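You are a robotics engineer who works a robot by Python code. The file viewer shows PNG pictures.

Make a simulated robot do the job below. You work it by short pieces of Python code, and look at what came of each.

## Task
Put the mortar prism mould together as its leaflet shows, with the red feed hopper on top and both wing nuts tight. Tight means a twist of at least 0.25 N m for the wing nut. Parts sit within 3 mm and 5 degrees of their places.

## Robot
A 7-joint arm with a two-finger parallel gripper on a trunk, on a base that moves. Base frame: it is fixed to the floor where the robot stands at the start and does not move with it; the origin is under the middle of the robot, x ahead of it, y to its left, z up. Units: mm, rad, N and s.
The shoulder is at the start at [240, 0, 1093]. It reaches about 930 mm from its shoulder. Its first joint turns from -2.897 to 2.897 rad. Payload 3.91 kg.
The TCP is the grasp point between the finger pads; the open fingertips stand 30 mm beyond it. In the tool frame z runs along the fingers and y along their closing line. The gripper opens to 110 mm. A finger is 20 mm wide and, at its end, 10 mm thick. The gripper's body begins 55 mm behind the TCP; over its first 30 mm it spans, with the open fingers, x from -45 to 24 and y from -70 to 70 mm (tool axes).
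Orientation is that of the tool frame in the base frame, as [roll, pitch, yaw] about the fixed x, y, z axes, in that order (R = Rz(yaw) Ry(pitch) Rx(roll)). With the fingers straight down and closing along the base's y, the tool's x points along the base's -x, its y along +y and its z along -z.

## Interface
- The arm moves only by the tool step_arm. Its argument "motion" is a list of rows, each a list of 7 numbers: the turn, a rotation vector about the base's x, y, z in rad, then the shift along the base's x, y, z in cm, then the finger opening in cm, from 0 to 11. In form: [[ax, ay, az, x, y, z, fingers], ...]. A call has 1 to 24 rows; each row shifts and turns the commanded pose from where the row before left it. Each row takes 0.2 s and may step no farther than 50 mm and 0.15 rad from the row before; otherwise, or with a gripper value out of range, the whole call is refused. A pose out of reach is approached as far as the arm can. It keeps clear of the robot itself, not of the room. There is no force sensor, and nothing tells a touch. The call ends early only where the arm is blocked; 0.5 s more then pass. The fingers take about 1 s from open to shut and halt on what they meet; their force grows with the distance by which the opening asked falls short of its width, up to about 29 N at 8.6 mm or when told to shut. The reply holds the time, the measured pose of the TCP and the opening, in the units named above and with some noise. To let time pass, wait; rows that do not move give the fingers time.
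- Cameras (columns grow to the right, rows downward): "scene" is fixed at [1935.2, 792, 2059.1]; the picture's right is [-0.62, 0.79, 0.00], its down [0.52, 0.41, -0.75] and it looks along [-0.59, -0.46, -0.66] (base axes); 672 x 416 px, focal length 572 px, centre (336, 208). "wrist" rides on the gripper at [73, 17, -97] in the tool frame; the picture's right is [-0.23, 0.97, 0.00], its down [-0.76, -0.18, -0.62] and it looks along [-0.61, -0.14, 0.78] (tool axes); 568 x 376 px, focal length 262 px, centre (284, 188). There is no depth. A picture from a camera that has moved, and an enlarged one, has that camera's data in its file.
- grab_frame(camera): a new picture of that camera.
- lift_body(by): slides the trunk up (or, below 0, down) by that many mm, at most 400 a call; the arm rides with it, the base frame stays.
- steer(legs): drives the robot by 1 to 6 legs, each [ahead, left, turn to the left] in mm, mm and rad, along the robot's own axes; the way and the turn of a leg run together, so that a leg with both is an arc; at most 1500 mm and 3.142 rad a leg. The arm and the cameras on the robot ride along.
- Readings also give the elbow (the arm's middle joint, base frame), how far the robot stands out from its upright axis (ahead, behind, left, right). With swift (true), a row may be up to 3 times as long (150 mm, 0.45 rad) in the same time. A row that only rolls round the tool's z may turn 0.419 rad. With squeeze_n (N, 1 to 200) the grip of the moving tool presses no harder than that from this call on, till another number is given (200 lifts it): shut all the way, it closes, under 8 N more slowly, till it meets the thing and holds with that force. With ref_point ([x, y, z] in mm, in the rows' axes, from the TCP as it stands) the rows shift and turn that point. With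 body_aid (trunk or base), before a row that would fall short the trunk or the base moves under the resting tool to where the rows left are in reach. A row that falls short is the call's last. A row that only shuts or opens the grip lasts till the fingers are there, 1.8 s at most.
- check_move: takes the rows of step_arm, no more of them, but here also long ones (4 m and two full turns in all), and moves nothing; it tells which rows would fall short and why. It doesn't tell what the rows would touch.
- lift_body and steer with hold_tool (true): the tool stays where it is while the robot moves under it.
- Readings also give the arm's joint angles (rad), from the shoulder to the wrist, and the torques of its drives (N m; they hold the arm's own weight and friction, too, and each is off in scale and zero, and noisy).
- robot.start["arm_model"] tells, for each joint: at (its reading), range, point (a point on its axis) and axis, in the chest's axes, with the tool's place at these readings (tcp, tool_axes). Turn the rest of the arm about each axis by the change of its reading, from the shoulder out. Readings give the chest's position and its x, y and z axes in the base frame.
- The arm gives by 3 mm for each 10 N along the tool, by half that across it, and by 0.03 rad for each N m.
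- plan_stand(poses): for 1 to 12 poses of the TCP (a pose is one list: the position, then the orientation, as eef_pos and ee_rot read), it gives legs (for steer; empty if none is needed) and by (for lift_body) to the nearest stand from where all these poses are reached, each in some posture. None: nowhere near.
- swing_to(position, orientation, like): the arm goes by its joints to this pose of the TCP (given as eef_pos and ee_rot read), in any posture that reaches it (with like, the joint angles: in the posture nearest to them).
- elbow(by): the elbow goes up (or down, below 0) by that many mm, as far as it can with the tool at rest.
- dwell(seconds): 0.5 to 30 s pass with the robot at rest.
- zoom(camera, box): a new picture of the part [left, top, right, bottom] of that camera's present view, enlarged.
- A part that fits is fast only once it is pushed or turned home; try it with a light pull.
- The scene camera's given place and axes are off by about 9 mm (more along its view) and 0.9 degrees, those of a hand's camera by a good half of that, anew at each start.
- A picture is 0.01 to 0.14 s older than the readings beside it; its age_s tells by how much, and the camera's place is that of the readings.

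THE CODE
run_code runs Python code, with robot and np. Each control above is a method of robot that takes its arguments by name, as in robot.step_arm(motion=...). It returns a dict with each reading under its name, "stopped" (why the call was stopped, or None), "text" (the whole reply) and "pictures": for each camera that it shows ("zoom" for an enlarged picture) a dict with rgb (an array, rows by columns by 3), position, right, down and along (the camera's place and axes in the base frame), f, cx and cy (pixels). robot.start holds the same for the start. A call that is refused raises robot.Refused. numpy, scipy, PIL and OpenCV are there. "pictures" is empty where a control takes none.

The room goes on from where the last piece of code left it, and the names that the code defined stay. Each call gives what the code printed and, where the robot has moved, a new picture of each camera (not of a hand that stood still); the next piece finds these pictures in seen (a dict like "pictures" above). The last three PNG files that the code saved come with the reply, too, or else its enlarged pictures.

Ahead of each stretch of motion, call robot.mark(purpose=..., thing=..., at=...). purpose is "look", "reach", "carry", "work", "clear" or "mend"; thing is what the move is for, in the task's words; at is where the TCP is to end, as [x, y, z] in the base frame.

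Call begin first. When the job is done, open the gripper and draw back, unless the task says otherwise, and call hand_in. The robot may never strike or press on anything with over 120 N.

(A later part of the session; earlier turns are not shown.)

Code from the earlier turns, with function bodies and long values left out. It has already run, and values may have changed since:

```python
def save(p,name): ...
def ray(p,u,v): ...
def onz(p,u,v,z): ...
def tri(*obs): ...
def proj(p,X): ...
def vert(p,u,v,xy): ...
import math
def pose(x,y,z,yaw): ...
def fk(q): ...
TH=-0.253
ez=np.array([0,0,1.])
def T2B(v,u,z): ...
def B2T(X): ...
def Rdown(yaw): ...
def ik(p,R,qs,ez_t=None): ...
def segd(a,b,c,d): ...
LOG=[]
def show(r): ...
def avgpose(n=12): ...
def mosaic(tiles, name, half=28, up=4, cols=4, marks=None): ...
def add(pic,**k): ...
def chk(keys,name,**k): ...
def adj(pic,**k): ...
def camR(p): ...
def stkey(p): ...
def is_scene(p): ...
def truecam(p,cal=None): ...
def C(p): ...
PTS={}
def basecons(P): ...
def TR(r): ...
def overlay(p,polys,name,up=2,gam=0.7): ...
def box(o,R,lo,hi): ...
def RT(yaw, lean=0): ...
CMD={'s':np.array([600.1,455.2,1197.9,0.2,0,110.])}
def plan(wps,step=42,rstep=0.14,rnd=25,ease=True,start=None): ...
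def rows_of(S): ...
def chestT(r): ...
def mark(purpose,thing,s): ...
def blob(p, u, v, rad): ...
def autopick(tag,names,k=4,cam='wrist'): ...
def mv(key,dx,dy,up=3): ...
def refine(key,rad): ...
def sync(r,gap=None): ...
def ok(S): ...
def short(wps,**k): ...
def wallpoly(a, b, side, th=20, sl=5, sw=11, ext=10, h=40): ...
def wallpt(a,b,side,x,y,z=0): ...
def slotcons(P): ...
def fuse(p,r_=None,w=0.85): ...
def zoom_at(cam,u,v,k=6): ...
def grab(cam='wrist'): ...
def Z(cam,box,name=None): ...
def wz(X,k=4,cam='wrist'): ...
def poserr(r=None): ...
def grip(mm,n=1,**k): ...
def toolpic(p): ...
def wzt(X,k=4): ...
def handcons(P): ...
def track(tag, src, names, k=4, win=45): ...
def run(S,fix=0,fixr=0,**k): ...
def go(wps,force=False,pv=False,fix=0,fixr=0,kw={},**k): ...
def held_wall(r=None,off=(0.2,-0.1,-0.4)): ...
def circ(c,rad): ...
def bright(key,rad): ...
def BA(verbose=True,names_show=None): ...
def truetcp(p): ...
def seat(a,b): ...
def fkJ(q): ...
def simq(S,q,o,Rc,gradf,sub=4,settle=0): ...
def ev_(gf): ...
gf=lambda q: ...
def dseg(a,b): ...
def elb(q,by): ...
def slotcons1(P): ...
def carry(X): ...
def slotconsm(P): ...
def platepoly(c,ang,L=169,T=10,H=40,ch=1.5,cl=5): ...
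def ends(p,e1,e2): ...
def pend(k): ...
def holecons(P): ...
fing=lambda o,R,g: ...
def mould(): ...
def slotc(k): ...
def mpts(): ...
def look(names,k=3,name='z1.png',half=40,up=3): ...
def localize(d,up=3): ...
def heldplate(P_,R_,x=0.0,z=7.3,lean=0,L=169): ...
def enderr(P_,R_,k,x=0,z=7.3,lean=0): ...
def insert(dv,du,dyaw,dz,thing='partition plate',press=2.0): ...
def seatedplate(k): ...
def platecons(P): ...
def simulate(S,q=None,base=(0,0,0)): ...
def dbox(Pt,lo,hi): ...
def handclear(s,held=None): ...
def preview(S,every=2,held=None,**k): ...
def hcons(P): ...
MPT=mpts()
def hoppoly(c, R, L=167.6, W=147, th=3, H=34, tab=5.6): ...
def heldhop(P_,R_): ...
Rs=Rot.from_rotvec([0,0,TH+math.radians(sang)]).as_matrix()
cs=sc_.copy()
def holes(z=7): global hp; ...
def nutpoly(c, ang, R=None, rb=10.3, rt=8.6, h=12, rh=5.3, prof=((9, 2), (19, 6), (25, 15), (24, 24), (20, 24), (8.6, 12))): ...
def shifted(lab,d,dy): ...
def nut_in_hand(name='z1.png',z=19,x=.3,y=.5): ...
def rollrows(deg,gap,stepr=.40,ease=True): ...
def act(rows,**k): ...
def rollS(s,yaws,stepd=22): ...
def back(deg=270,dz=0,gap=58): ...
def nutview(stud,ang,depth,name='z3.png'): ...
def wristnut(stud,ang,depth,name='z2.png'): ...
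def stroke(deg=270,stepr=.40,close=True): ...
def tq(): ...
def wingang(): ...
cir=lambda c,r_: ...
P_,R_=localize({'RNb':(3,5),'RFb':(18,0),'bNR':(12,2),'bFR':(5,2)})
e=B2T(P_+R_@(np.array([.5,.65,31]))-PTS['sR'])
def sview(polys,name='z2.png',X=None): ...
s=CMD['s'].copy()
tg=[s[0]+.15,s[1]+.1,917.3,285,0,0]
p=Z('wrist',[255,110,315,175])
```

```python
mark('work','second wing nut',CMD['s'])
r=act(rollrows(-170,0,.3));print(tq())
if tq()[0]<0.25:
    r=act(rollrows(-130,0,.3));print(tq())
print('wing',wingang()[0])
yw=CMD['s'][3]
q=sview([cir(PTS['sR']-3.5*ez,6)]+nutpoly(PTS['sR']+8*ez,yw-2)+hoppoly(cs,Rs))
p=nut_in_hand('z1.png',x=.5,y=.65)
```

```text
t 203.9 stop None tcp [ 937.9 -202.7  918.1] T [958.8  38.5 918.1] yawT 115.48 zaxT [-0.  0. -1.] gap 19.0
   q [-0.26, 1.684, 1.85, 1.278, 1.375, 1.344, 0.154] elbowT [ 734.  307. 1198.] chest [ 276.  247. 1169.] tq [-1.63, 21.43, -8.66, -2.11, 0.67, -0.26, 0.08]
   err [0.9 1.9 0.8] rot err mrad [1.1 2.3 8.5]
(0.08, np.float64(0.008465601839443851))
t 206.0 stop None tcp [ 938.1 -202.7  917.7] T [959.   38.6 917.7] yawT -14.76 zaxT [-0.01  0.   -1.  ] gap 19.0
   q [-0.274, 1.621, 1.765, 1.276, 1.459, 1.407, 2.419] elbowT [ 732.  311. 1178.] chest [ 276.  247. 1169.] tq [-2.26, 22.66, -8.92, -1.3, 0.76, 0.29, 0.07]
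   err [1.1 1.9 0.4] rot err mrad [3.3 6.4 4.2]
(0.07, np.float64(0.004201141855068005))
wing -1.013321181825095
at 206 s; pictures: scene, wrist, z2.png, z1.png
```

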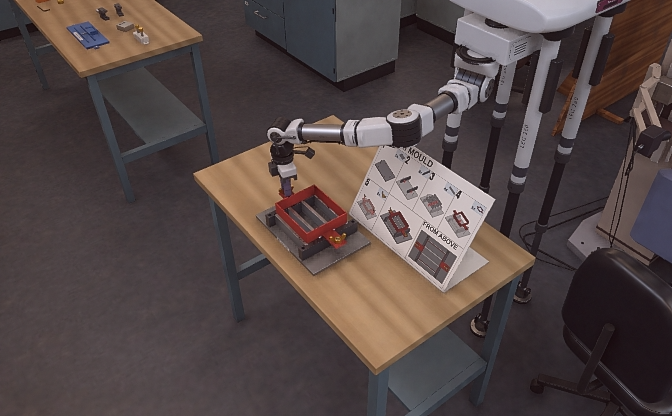

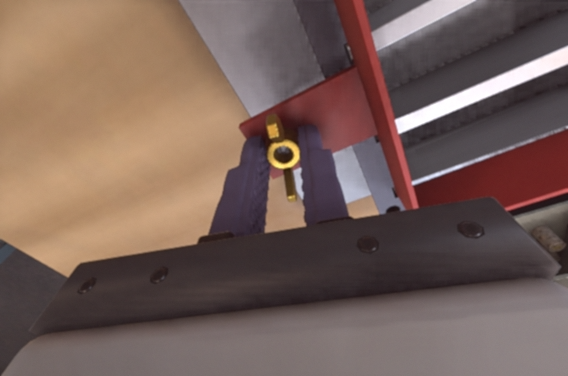

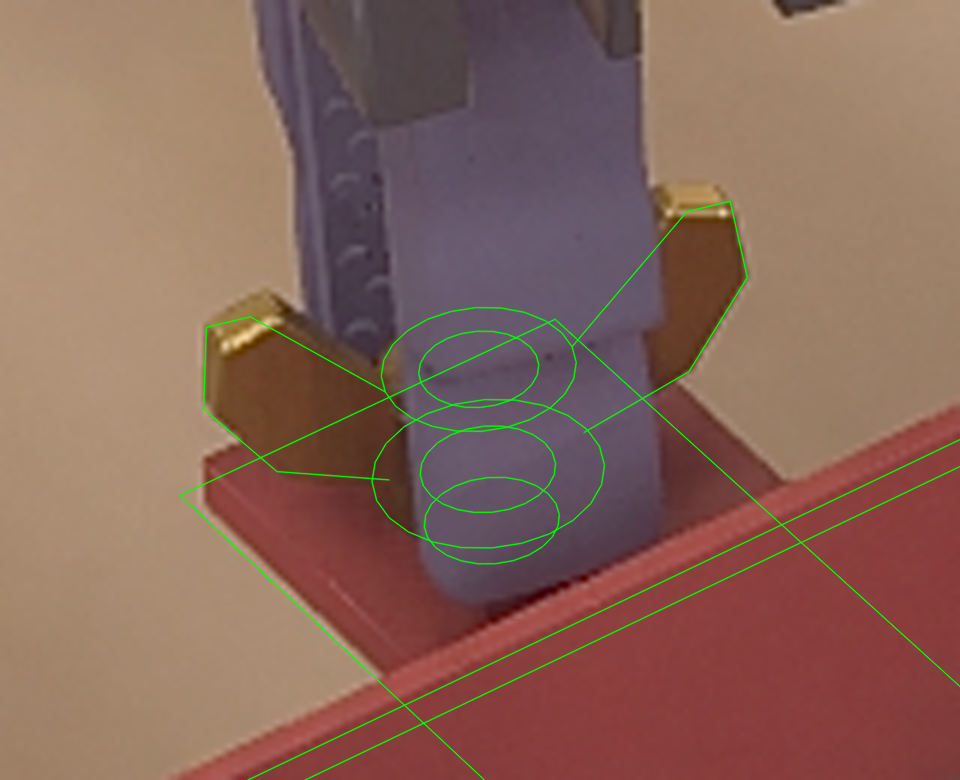

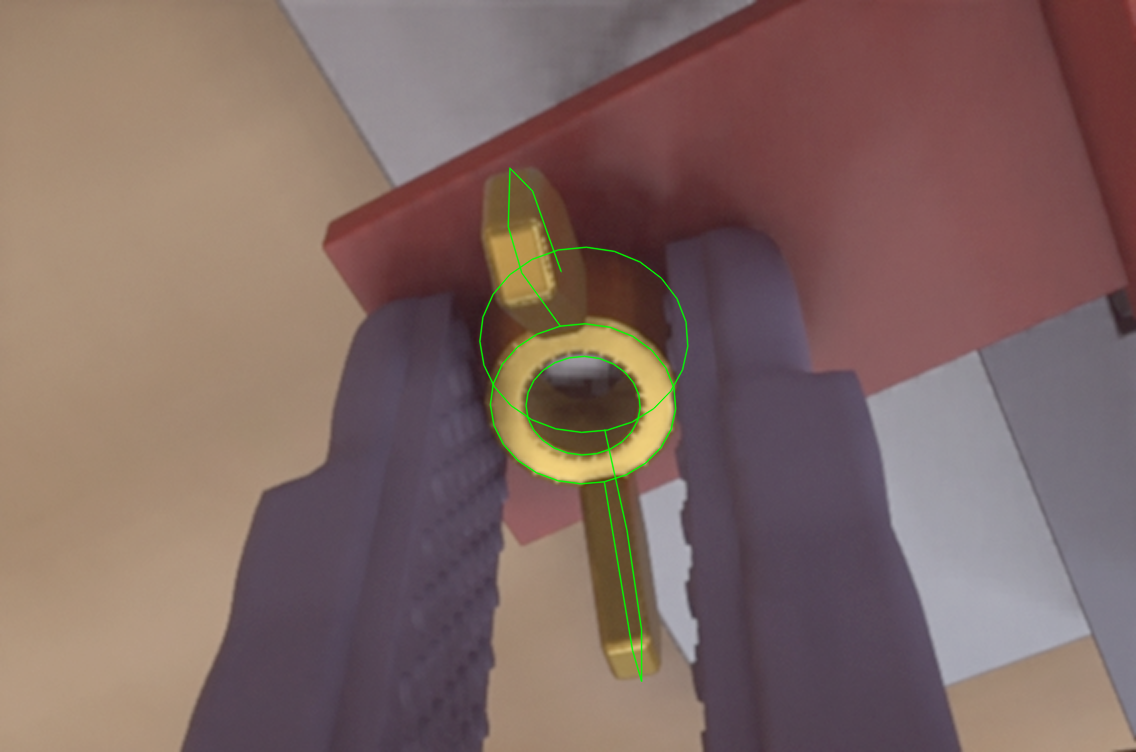

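```python
def turn(deg,close=True,stepr=.36,pitch=1.5):
    rows=rollrows(-deg,0,stepr)
    for w in rows: w[5]=w[2]/(2*math.pi)*pitch/10
    return act(([[0,0,0,0,0,0,0]] if close else [])+rows)
r=back(208)
r=turn(208);print(tq())
wa=wingang()[0];print('wing',wa)
yw=CMD['s'][3]
q=sview(nutpoly(PTS['sR']+(12-4.9)*ez,yw+wa)+hoppoly(cs,Rs))
pB2=wz(T2B(975,180,880),4,'scene');overlay(pB2,hoppoly(cs,Rs),'z3.png',up=2)
p=nut_in_hand('z1.png',x=.5,y=.65)
```

```text
t 209.0 stop None tcp [ 937.9 -202.9  918.3] T [958.8  38.3 918.3] yawT 193.69 zaxT [ 0. -0. -1.] gap 58.0
   q [-0.253, 1.723, 1.904, 1.283, 1.321, 1.299, -1.203] elbowT [ 728.  305. 1211.] chest [ 276.  247. 1169.] tq [-0.91, 21.82, -8.18, -0.83, 0.17, 0.05, 0.11]
   err [0.9 1.7 1. ] rot err mrad [-1.5 -0.4 12.1]
t 212.5 stop None tcp [ 937.4 -201.6  918. ] T [958.   39.5 918. ] yawT -14.82 zaxT [-0.01  0.   -1.  ] gap 18.6
   q [-0.278, 1.614, 1.756, 1.278, 1.468, 1.412, 2.419] elbowT [ 732.  314. 1178.] chest [ 275.  247. 1169.] tq [-2.37, 21.48, -7.71, -1.84, 1.21, -0.29, 0.12]
   err [0.1 2.8 1.6] rot err mrad [1.2 6.9 3.2]
(0.12, np.float64(0.003208795308881536))
wing -27.9436711481091
at 213 s; pictures: scene, wrist, z2.png, z3.png, z1.png
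```

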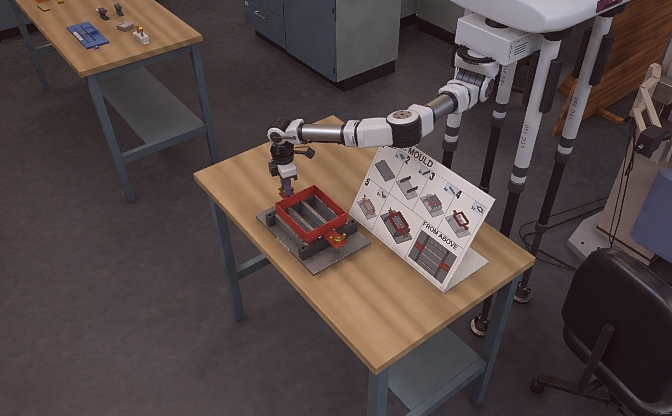

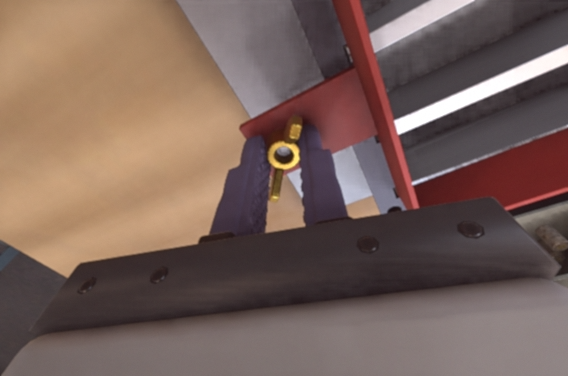

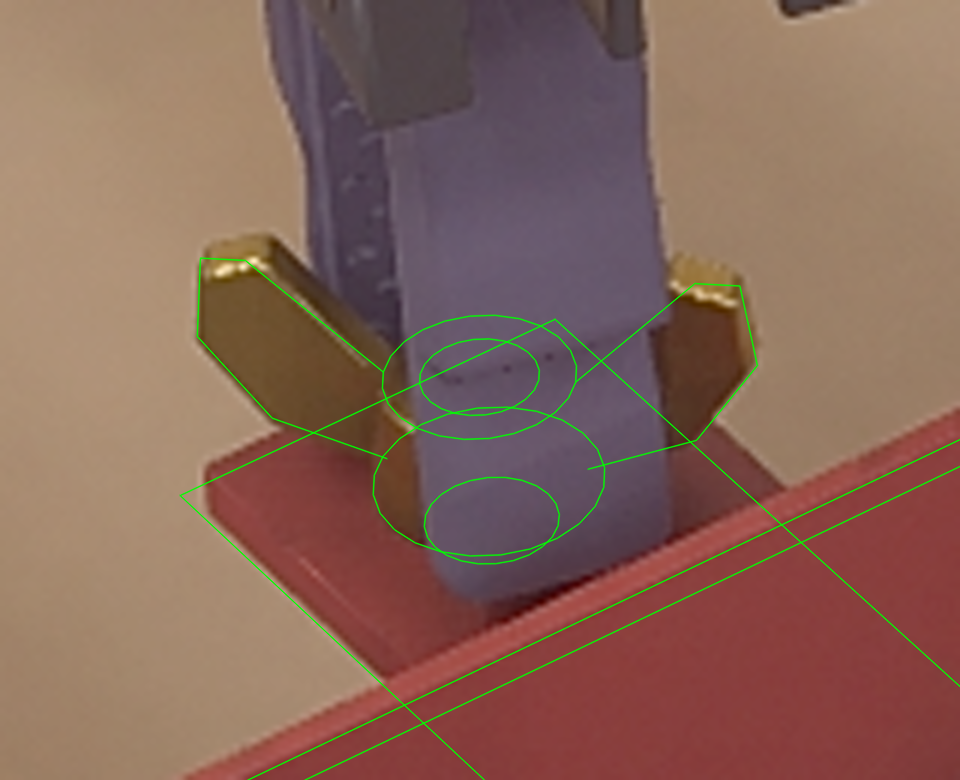

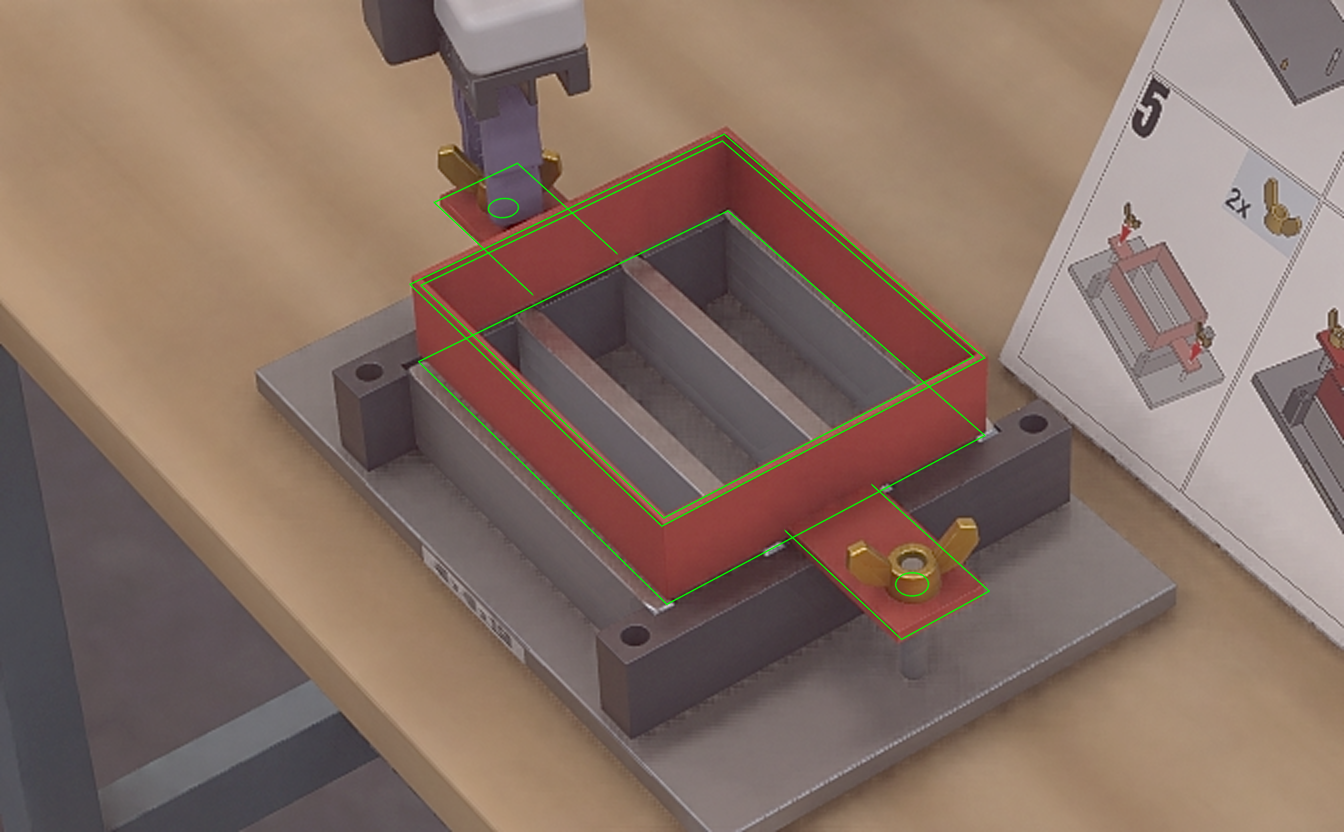

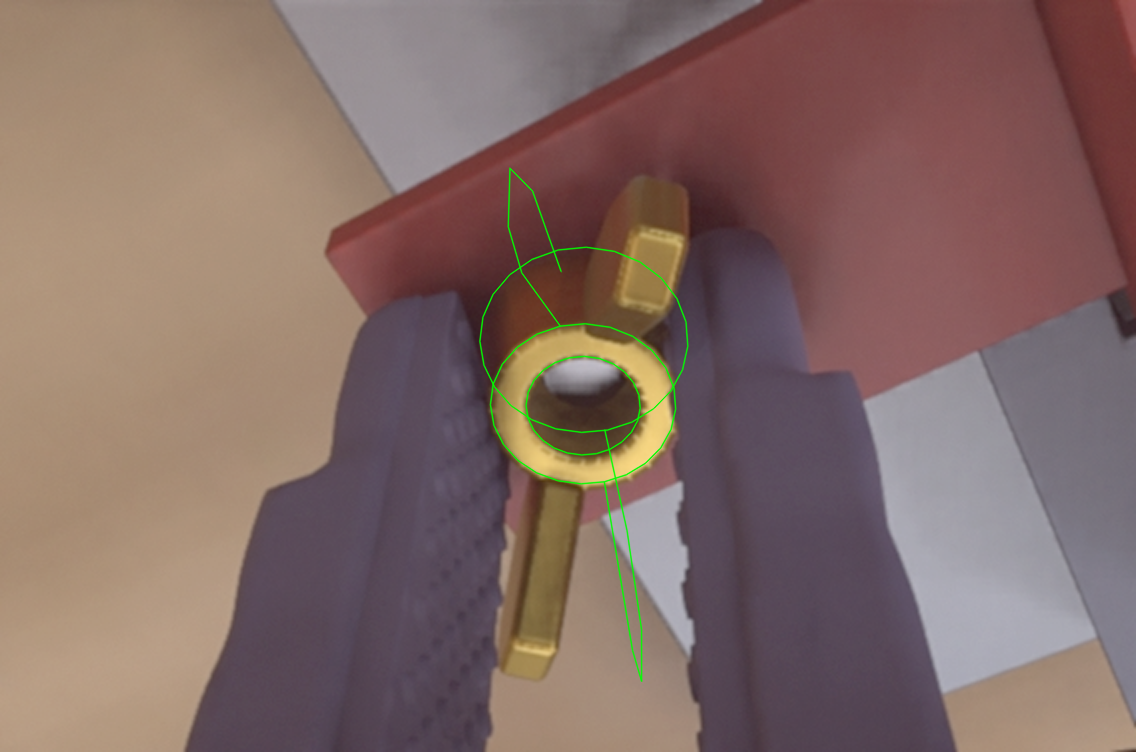

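```python
DEP=4.0+208/240
def report():
    global wa
    wa=wingang()[0];print('wing',round(wa,1),'tq',tq(),'dep',round(DEP,2),CMD['s'])
    q=sview(nutpoly(PTS['sR']+(12-DEP)*ez,CMD['s'][3]+wa)+hoppoly(cs,Rs))
    p=nut_in_hand('z1.png',x=.5,y=.65)
r=back(302)
r=turn(302);DEP+=302/240
report()
```

```text
t 216.6 stop None tcp [ 937.9 -202.   916.7] T [958.6  39.2 916.7] yawT 287.49 zaxT [ 0.  0. -1.] gap 57.3
   q [-0.213, 1.817, 2.042, 1.286, 1.182, 1.208, -2.81] elbowT [ 730.  292. 1237.] chest [ 277.  247. 1165.] tq [0.11, 21.98, -7.71, -1.98, 0.1, 0.23, 0.04]
   err [0.7 2.5 0.3] rot err mrad [ 0.1 -3.7  8.5]
t 221.2 stop None tcp [ 936.2 -202.6  915.4] T [957.1  38.2 915.4] yawT -14.64 zaxT [-0.01  0.   -1.  ] gap 18.9
   q [-0.278, 1.62, 1.756, 1.279, 1.466, 1.412, 2.414] elbowT [ 734.  316. 1176.] chest [ 277.  247. 1165.] tq [-1.68, 22.09, -8.6, -1.44, 1.02, -0.32, 0.26]
   err [-0.8  1.5  0.2] rot err mrad [0.7 5.  6.2]
wing 42.2 tq (0.26, np.float64(0.006208202730942407)) dep 6.12 [957.9   36.65 915.17 -15.     0.     0.  ]
at 221 s; pictures: scene, wrist, z2.png, z1.png
```

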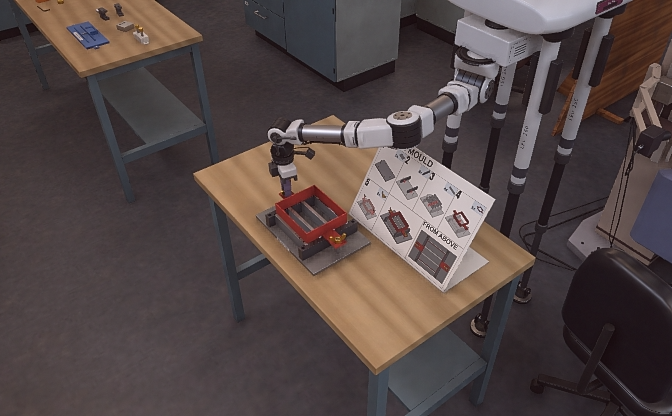

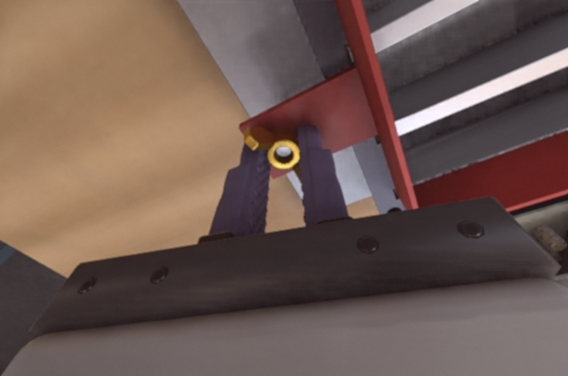

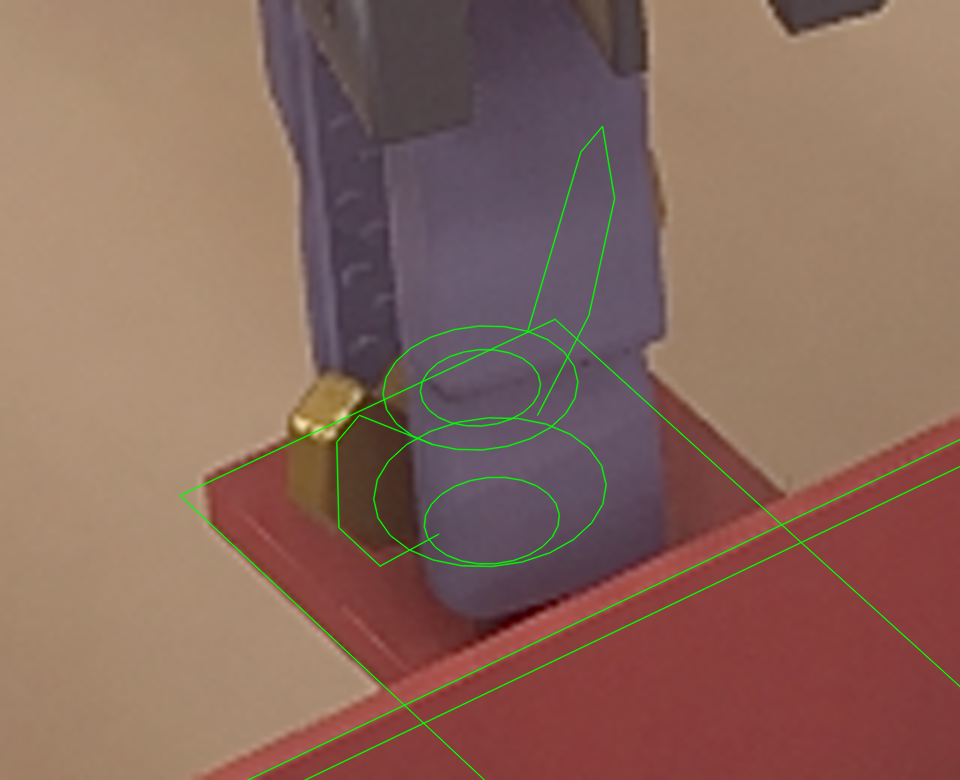

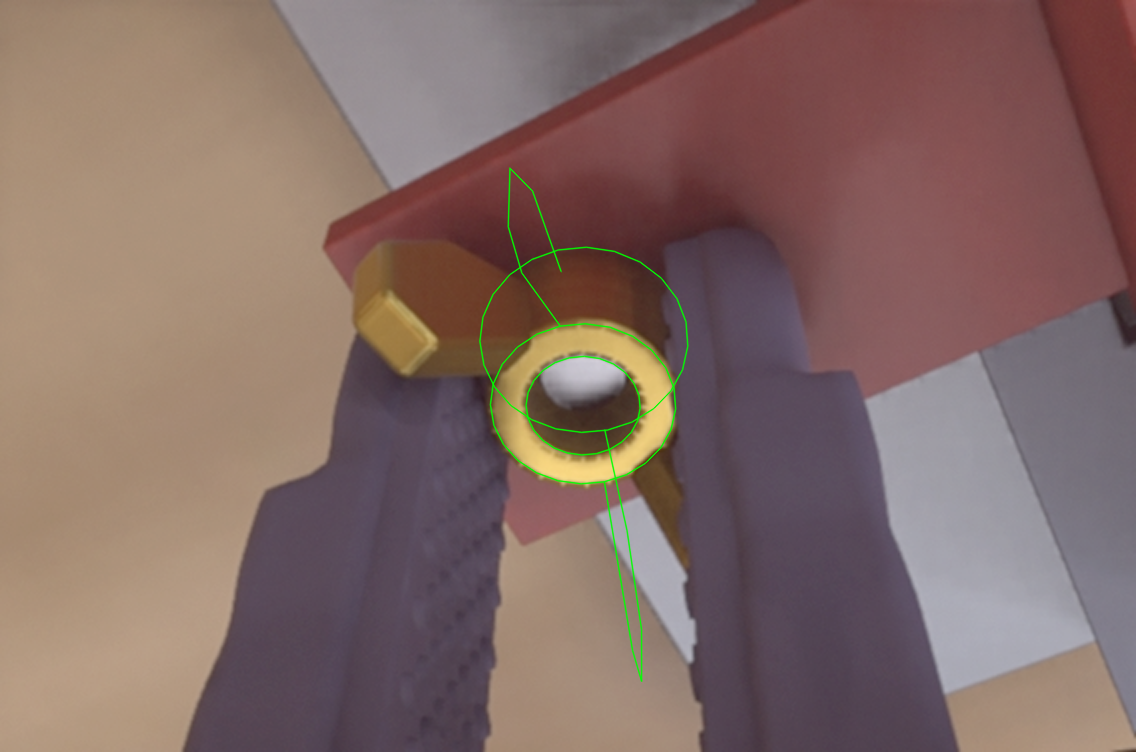

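```python
r=back(184)
r=turn(184);DEP+=184/240
report()
```

```text
t 224.4 stop None tcp [ 938.5 -202.7  914.1] T [959.4  38.7 914.1] yawT 169.40 zaxT [-0. -0. -1.] gap 57.8
   q [-0.253, 1.709, 1.887, 1.276, 1.337, 1.314, -0.78] elbowT [ 731.  305. 1205.] chest [ 277.  247. 1166.] tq [0.2, 20.81, -8.01, -1.27, 0.13, 0.03, 0.02]
   err [ 1.5  2.  -1.1] rot err mrad [-1.4  1.3  7. ]
t 227.9 stop None tcp [ 936.8 -203.1  914.4] T [957.8  37.9 914.4] yawT -14.07 zaxT [-0.  0. -1.] gap 18.8
   q [-0.278, 1.618, 1.761, 1.285, 1.47, 1.407, 2.4] elbowT [ 734.  313. 1171.] chest [ 277.  247. 1166.] tq [-1.75, 21.46, -8.52, -0.65, 0.71, 0.29, 0.42]
   err [-0.1  1.2 -0. ] rot err mrad [ 2.8  0.3 16.2]
wing 45.1 tq (0.42, np.float64(0.01620542745363614)) dep 6.89 [957.9   36.65 914.41 -15.     0.     0.  ]
at 228 s; pictures: scene, wrist, z2.png, z1.png
```

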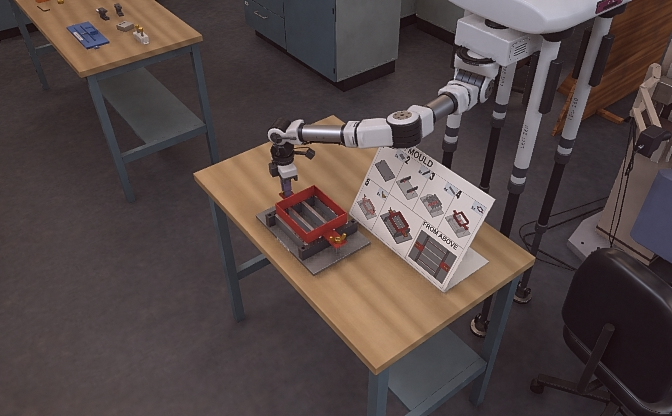

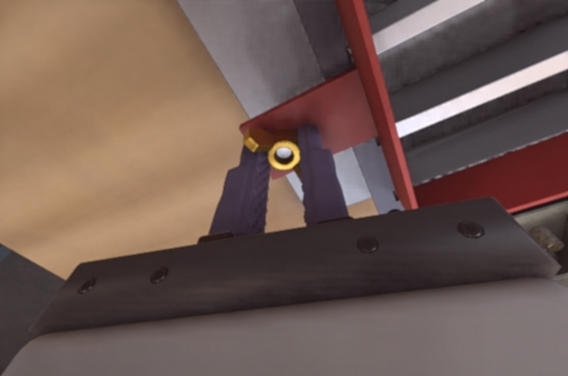

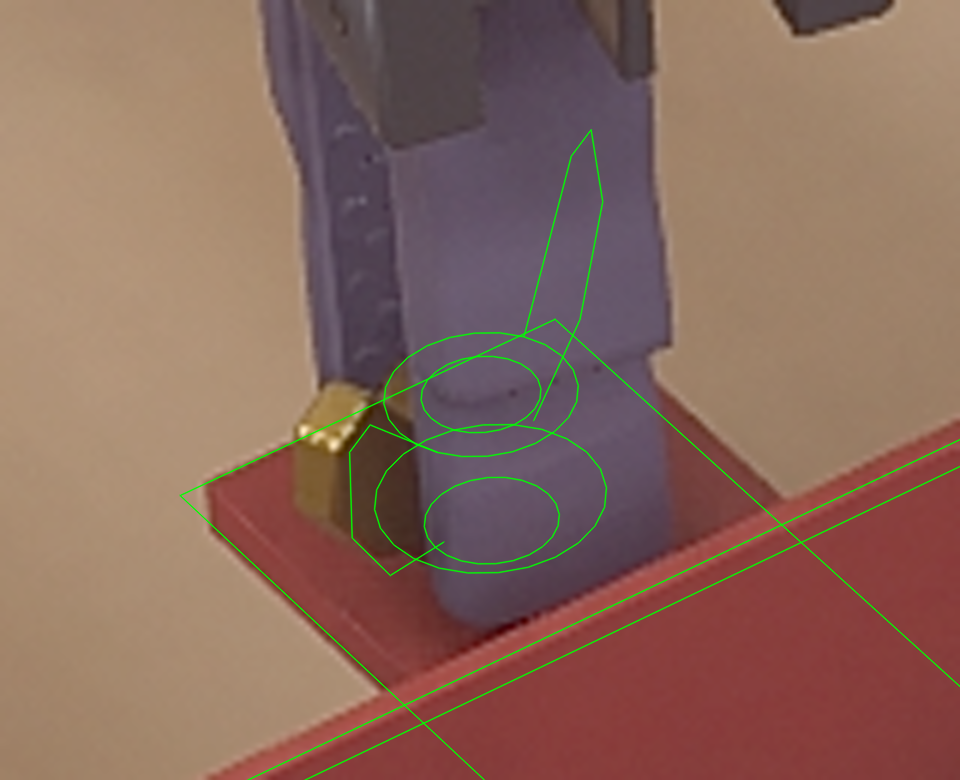

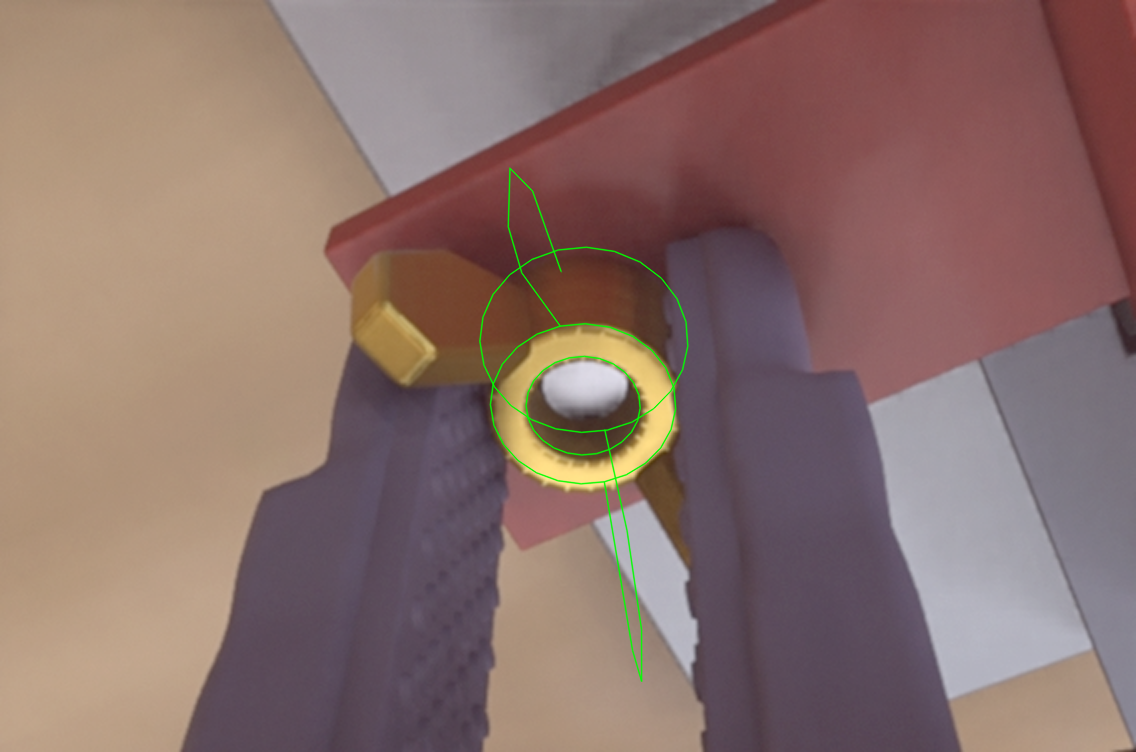

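```python
for L in LOG:
    if L['t']>150:
        p,R=TR(L);yaw=(math.degrees(math.atan2(R[1,0],R[0,0])-math.pi-TH)+45)%360-45
        print(L['t'],B2T(p).round(1),'yaw %.1f'%yaw,'gap',L['finger_gap'],'tq7',L['joint torques'][6])
print(seen.keys())
q=sview(nutpoly(PTS['sL']+(12-9.4)*ez,-20)+hoppoly(cs,Rs),'z2.png',PTS['sL']+2*ez)
pB2=wz(T2B(975,180,880),5,'scene');overlay(pB2,hoppoly(cs,Rs)+[MPT[k] for k in ['hNR_','hFR_','hNL_','hFL_','RFo','RFb','bFR','bFL','LFb','LNb']],'z3.png',up=2)
```

```text
150.3 [959.2 308.7 912.2] yaw 10.3 gap 19.7 tq7 0.1
153.9 [957.6 307.3 912.3] yaw 280.3 gap 57.7 tq7 0.08
157.6 [958.9 308.5 912.3] yaw 10.2 gap 48.7 tq7 0.1
161.3 [959.9 307.7 913.4] yaw 280.7 gap 57.5 tq7 0.07
165.1 [958.2 309.5 912.3] yaw 69.9 gap 19.1 tq7 0.12
166.1 [958.4 309.4 912.3] yaw 40.3 gap 19.1 tq7 0.01
166.9 [958.3 309.1 912.2] yaw 10.2 gap 19.1 tq7 0.13
170.8 [956.4 306.8 912.5] yaw 280.7 gap 58.2 tq7 0.1
172.7 [958.7 308.3 912.1] yaw 230.5 gap 48.5 tq7 0.09
173.2 [958.4 308.5 912.1] yaw 212.5 gap 48.5 tq7 0.18
173.8 [958.3 308.7 912.1] yaw 194.6 gap 48.5 tq7 0.19
174.7 [958.2 308.9 912.3] yaw 176.3 gap 48.5 tq7 0.2
175.3 [958.3 309.2 912.3] yaw 158.5 gap 48.5 tq7 0.18
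175.9 [958.5 309.5 912.2] yaw 140.7 gap 48.5 tq7 0.22
176.5 [958.6 310.5 912.8] yaw 122.7 gap 48.5 tq7 0.19
177.2 [958.8 310.6 912.9] yaw 104.4 gap 49.2 tq7 0.19
178.0 [959.1 310.7 912.8] yaw 86.4 gap 48.9 tq7 0.21
178.5 [959.  309.4 914.2] yaw 68.6 gap 48.9 tq7 0.19
179.3 [958.5 307.1 913. ] yaw 50.1 gap 47.0 tq7 0.08
180.5 [958.5 308.4 912.7] yaw 31.9 gap 20.8 tq7 0.01
181.2 [957.8 307.9 914.2] yaw 14.5 gap 18.8 tq7 0.1
184.1 [958.5 307.4 912.4] yaw 178.5 gap 57.8 tq7 0.05
185.0 [958.  308.9 912.6] yaw 178.5 gap 18.7 tq7 0.1
185.8 [958.  309.  912.7] yaw 166.8 gap 18.7 tq7 0.16
186.5 [959.9 307.9 913.4] yaw 154.8 gap 18.4 tq7 0.19
187.3 [960.  307.7 913.8] yaw 138.6 gap 17.9 tq7 0.19
187.8 [959.2 308.9 914.5] yaw 133.6 gap 17.8 tq7 0.16
188.3 [959.1 309.  914.7] yaw 128.5 gap 17.9 tq7 0.22
188.8 [959.3 309.1 914.8] yaw 125.5 gap 18.3 tq7 0.76
189.7 [958.3 308.  913.6] yaw 124.4 gap 36.5 tq7 0.05
193.5 [976.5 503.3 900.3] yaw 238.3 gap 36.5 tq7 0.06
194.3 [977.  503.2 899.8] yaw 238.2 gap 36.5 tq7 0.04
195.3 [976.3 500.9 853.4] yaw 238.2 gap 30.4 tq7 0.02
196.2 [977.8 502.4 851.9] yaw 238.2 gap 19.1 tq7 0.06
199.8 [957.   39.4 937.6] yaw 285.3 gap 19.1 tq7 0.09
200.5 [956.9  37.7 922.9] yaw 285.3 gap 19.1 tq7 0.06
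201.2 [958.   38.4 918.5] yaw 285.1 gap 19.0 tq7 0.01
203.9 [958.8  38.5 918.1] yaw 115.5 gap 19.0 tq7 0.08
206.0 [959.   38.6 917.7] yaw -14.8 gap 19.0 tq7 0.07
209.0 [958.8  38.3 918.3] yaw 193.7 gap 58.0 tq7 0.11
212.5 [958.   39.5 918. ] yaw -14.8 gap 18.6 tq7 0.12
216.6 [958.6  39.2 916.7] yaw 287.5 gap 57.3 tq7 0.04
221.2 [957.1  38.2 915.4] yaw -14.6 gap 18.9 tq7 0.26
224.4 [959.4  38.7 914.1] yaw 169.4 gap 57.8 tq7 0.02
227.9 [957.8  37.9 914.4] yaw -14.1 gap 18.8 tq7 0.42
dict_keys(['scene', 'wrist'])
at 228 s; pictures: z2.png, z3.png
```

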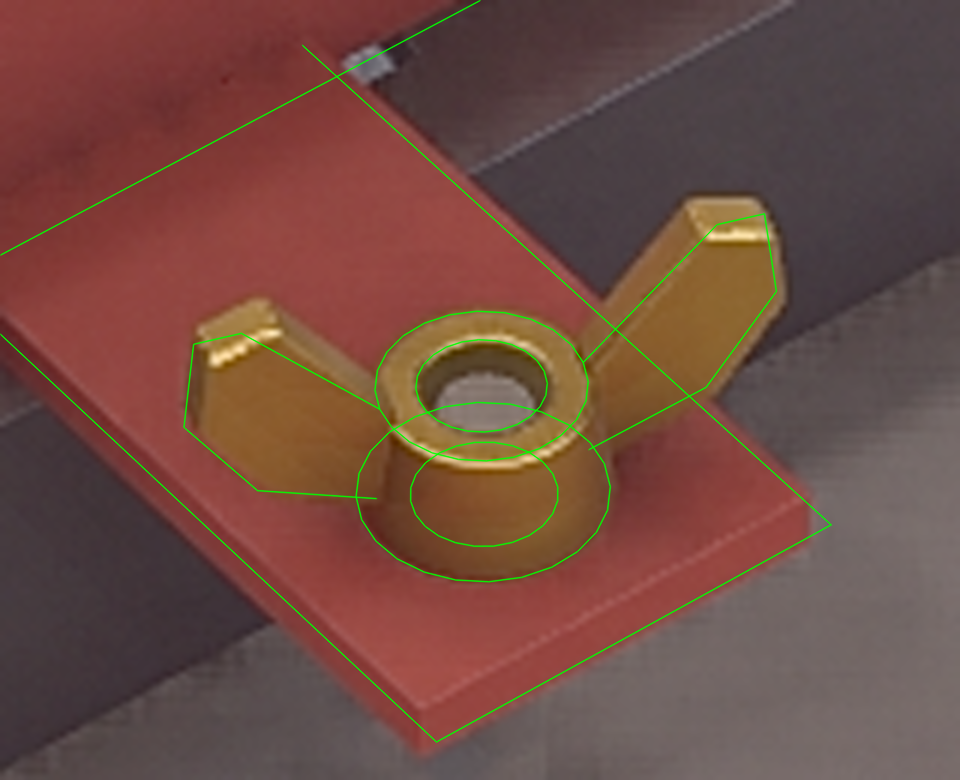

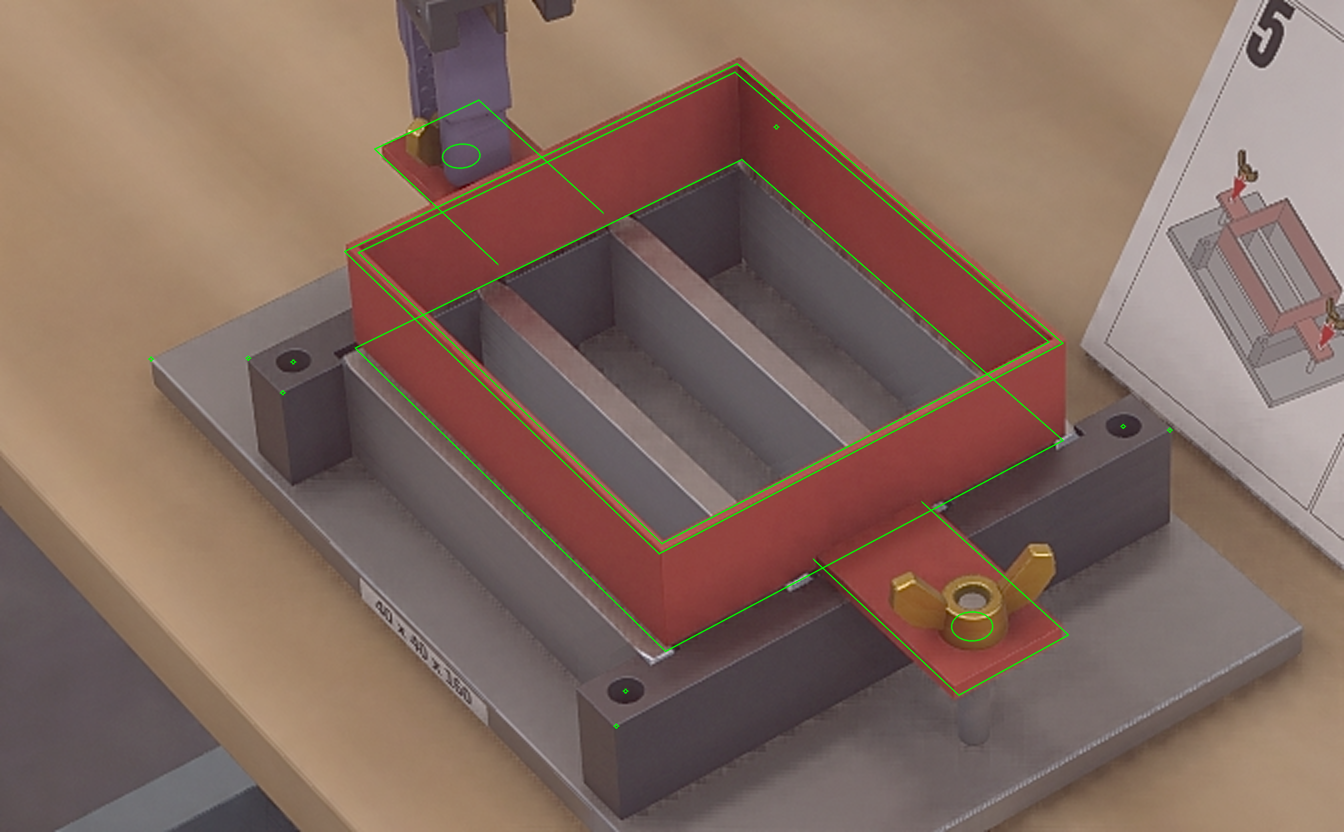

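```python
def careful(deg,parts,lim=1.1):
    global DEP
    for i in range(parts):
        r=turn(deg/parts,close=(i==0 and CMD['s'][5]>0),stepr=.3);DEP+=deg/parts/240
        t7,lag=tq();print('   -> dep %.2f torque %.2f lag %.0f gap %.1f'%(DEP,t7,lag*1000,r['finger_gap']))
        if t7>lim or r['finger_gap']>21 or r['stopped']: print('limit');return False
    return True
r=back(184)
DEP-=4/240
careful(184,2)
report()
```

```text
t 230.8 stop None tcp [ 936.8 -201.8  913.9] T [957.5  39.1 913.9] yawT 169.46 zaxT [-0.   -0.01 -1.  ] gap 57.9
   q [-0.26, 1.696, 1.871, 1.281, 1.353, 1.319, -0.784] elbowT [ 732.  310. 1199.] chest [ 277.  247. 1166.] tq [-0.33, 21.67, -8.62, -0.64, 0.08, 0.2, 0.05]
   err [-0.4  2.5 -0.5] rot err mrad [-6.3  2.2  8. ]
t 233.6 stop None tcp [ 937.3 -203.5  912.8] T [958.4  37.6 912.8] yawT 78.01 zaxT [-0.01 -0.   -1.  ] gap 19.3
   q [-0.271, 1.646, 1.801, 1.278, 1.424, 1.374, 0.805] elbowT [ 730.  313. 1183.] chest [ 277.  247. 1166.] tq [-1.54, 21.89, -8.04, -1.24, 0.99, 0.2, 0.38]
   err [ 0.5  0.9 -1.2] rot err mrad [-1.9  5.1 17.7]
   -> dep 7.26 torque 0.38 lag 18 gap 19.3
t 235.4 stop None tcp [ 937.1 -203.1  912.5] T [958.1  37.9 912.5] yawT -13.96 zaxT [-0.  0. -1.] gap 19.4
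   q [-0.279, 1.613, 1.756, 1.281, 1.475, 1.407, 2.4] elbowT [ 733.  315. 1175.] chest [ 277.  247. 1166.] tq [-1.92, 21.34, -8.14, -0.39, 0.92, 0.25, 0.54]
   err [ 0.2  1.3 -1.1] rot err mrad [ 1.6  3.7 18.2]
   -> dep 7.64 torque 0.54 lag 18 gap 19.4
wing 48.2 tq (0.54, np.float64(0.018205524093343584)) dep 7.64 [957.9   36.65 913.64 -15.     0.     0.  ]
at 235 s; pictures: scene, wrist, z2.png, z1.png
```

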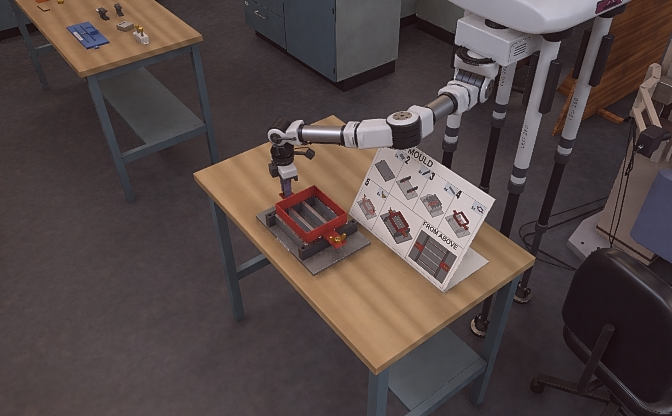

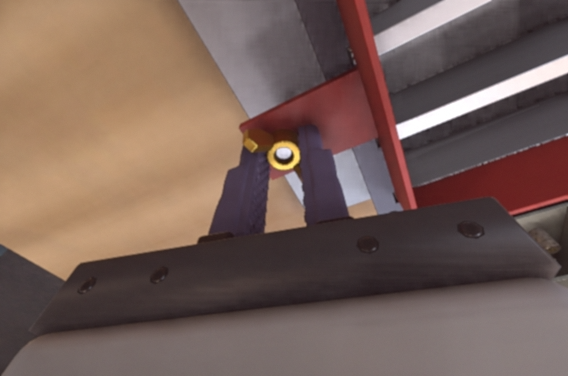

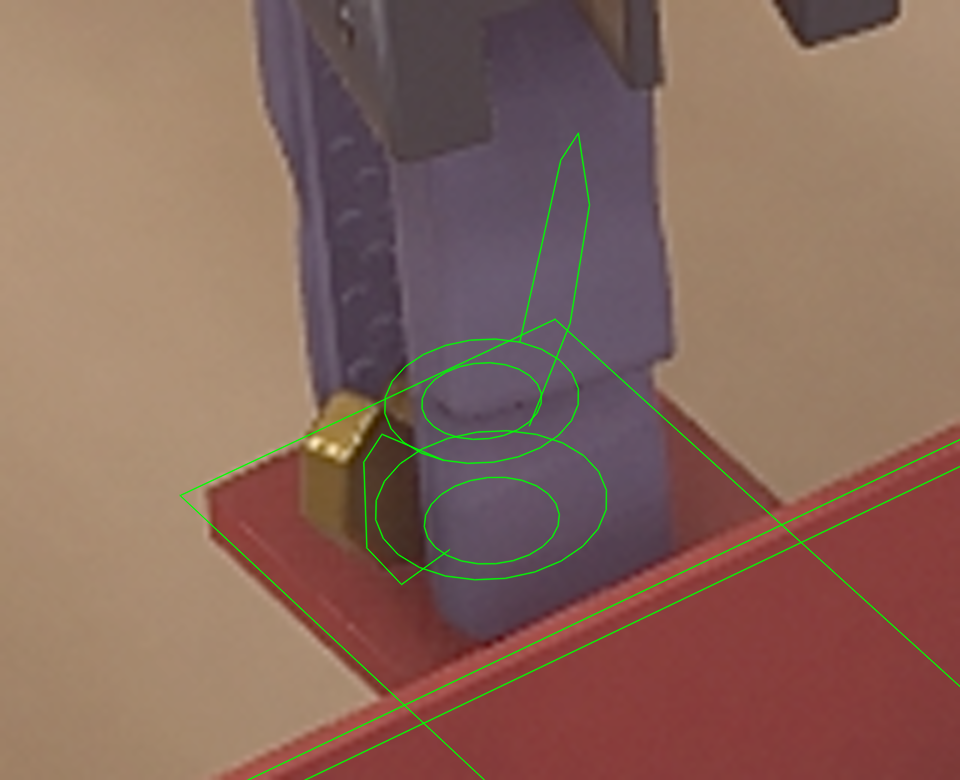

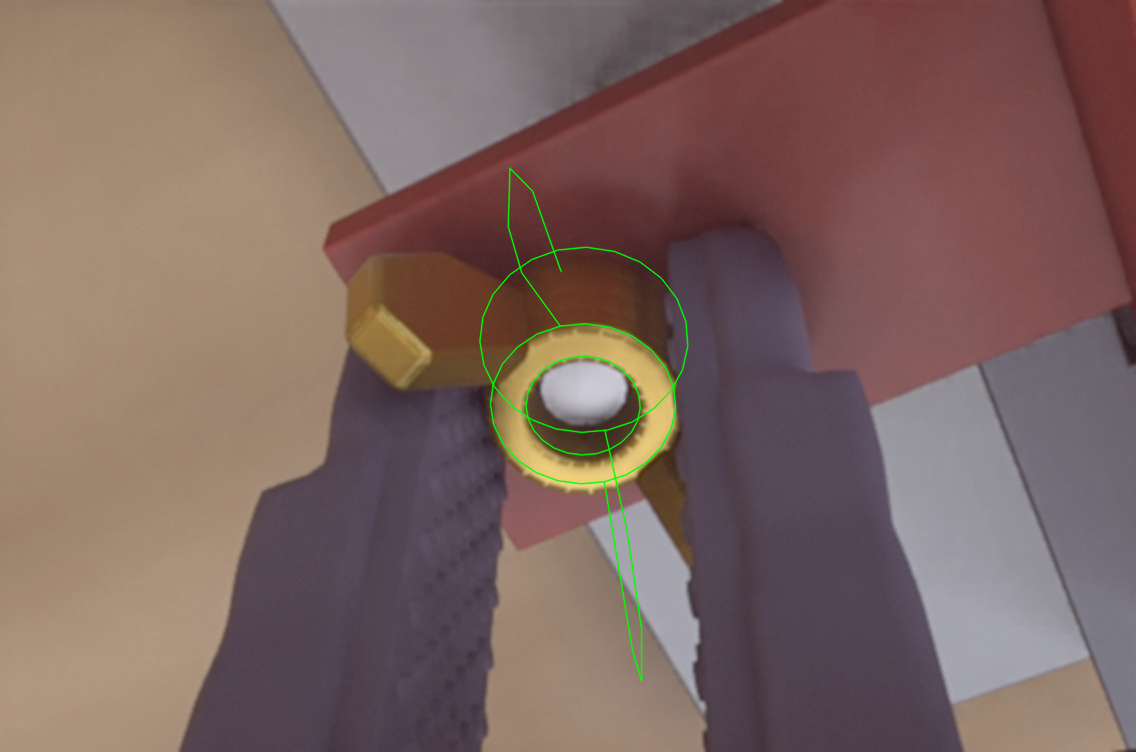

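```python
def turn(deg,close=True,stepr=.36,pitch=0):
    rows=rollrows(-deg,0,stepr)
    for w in rows: w[5]=w[2]/(2*math.pi)*pitch/10
    return act(([[0,0,0,0,0,0,0]] if close else [])+rows)
r=back(184)
DEP-=4/240
careful(184,1)
report()
```

```text
t 238.4 stop None tcp [ 937.5 -203.8  912.5] T [958.7  37.4 912.5] yawT 169.63 zaxT [-0. -0. -1.] gap 58.5
   q [-0.255, 1.703, 1.881, 1.279, 1.344, 1.314, -0.785] elbowT [ 734.  309. 1201.] chest [ 277.  247. 1164.] tq [-0.95, 21.51, -7.95, -0.84, 0.17, 0.04, 0.06]
   err [ 0.8  0.7 -1.1] rot err mrad [-4.3  1.8 11. ]
t 242.4 stop None tcp [ 936.3 -201.5  912.4] T [956.9  39.3 912.4] yawT -12.75 zaxT [-0.  0. -1.] gap 19.6
   q [-0.276, 1.616, 1.761, 1.281, 1.473, 1.407, 2.379] elbowT [ 735.  318. 1176.] chest [ 277.  247. 1164.] tq [-1.04, 23.21, -9.3, -0.09, 0.9, 0.19, 1.13]
   err [-1.   2.6 -1.2] rot err mrad [ 3.7  0.1 39.2]
   -> dep 8.39 torque 1.13 lag 39 gap 19.6
limit
wing 49.6 tq (1.13, np.float64(0.03920489244237595)) dep 8.39 [957.9   36.65 913.64 -15.     0.     0.  ]
at 242 s; pictures: scene, wrist, z2.png, z1.png
```

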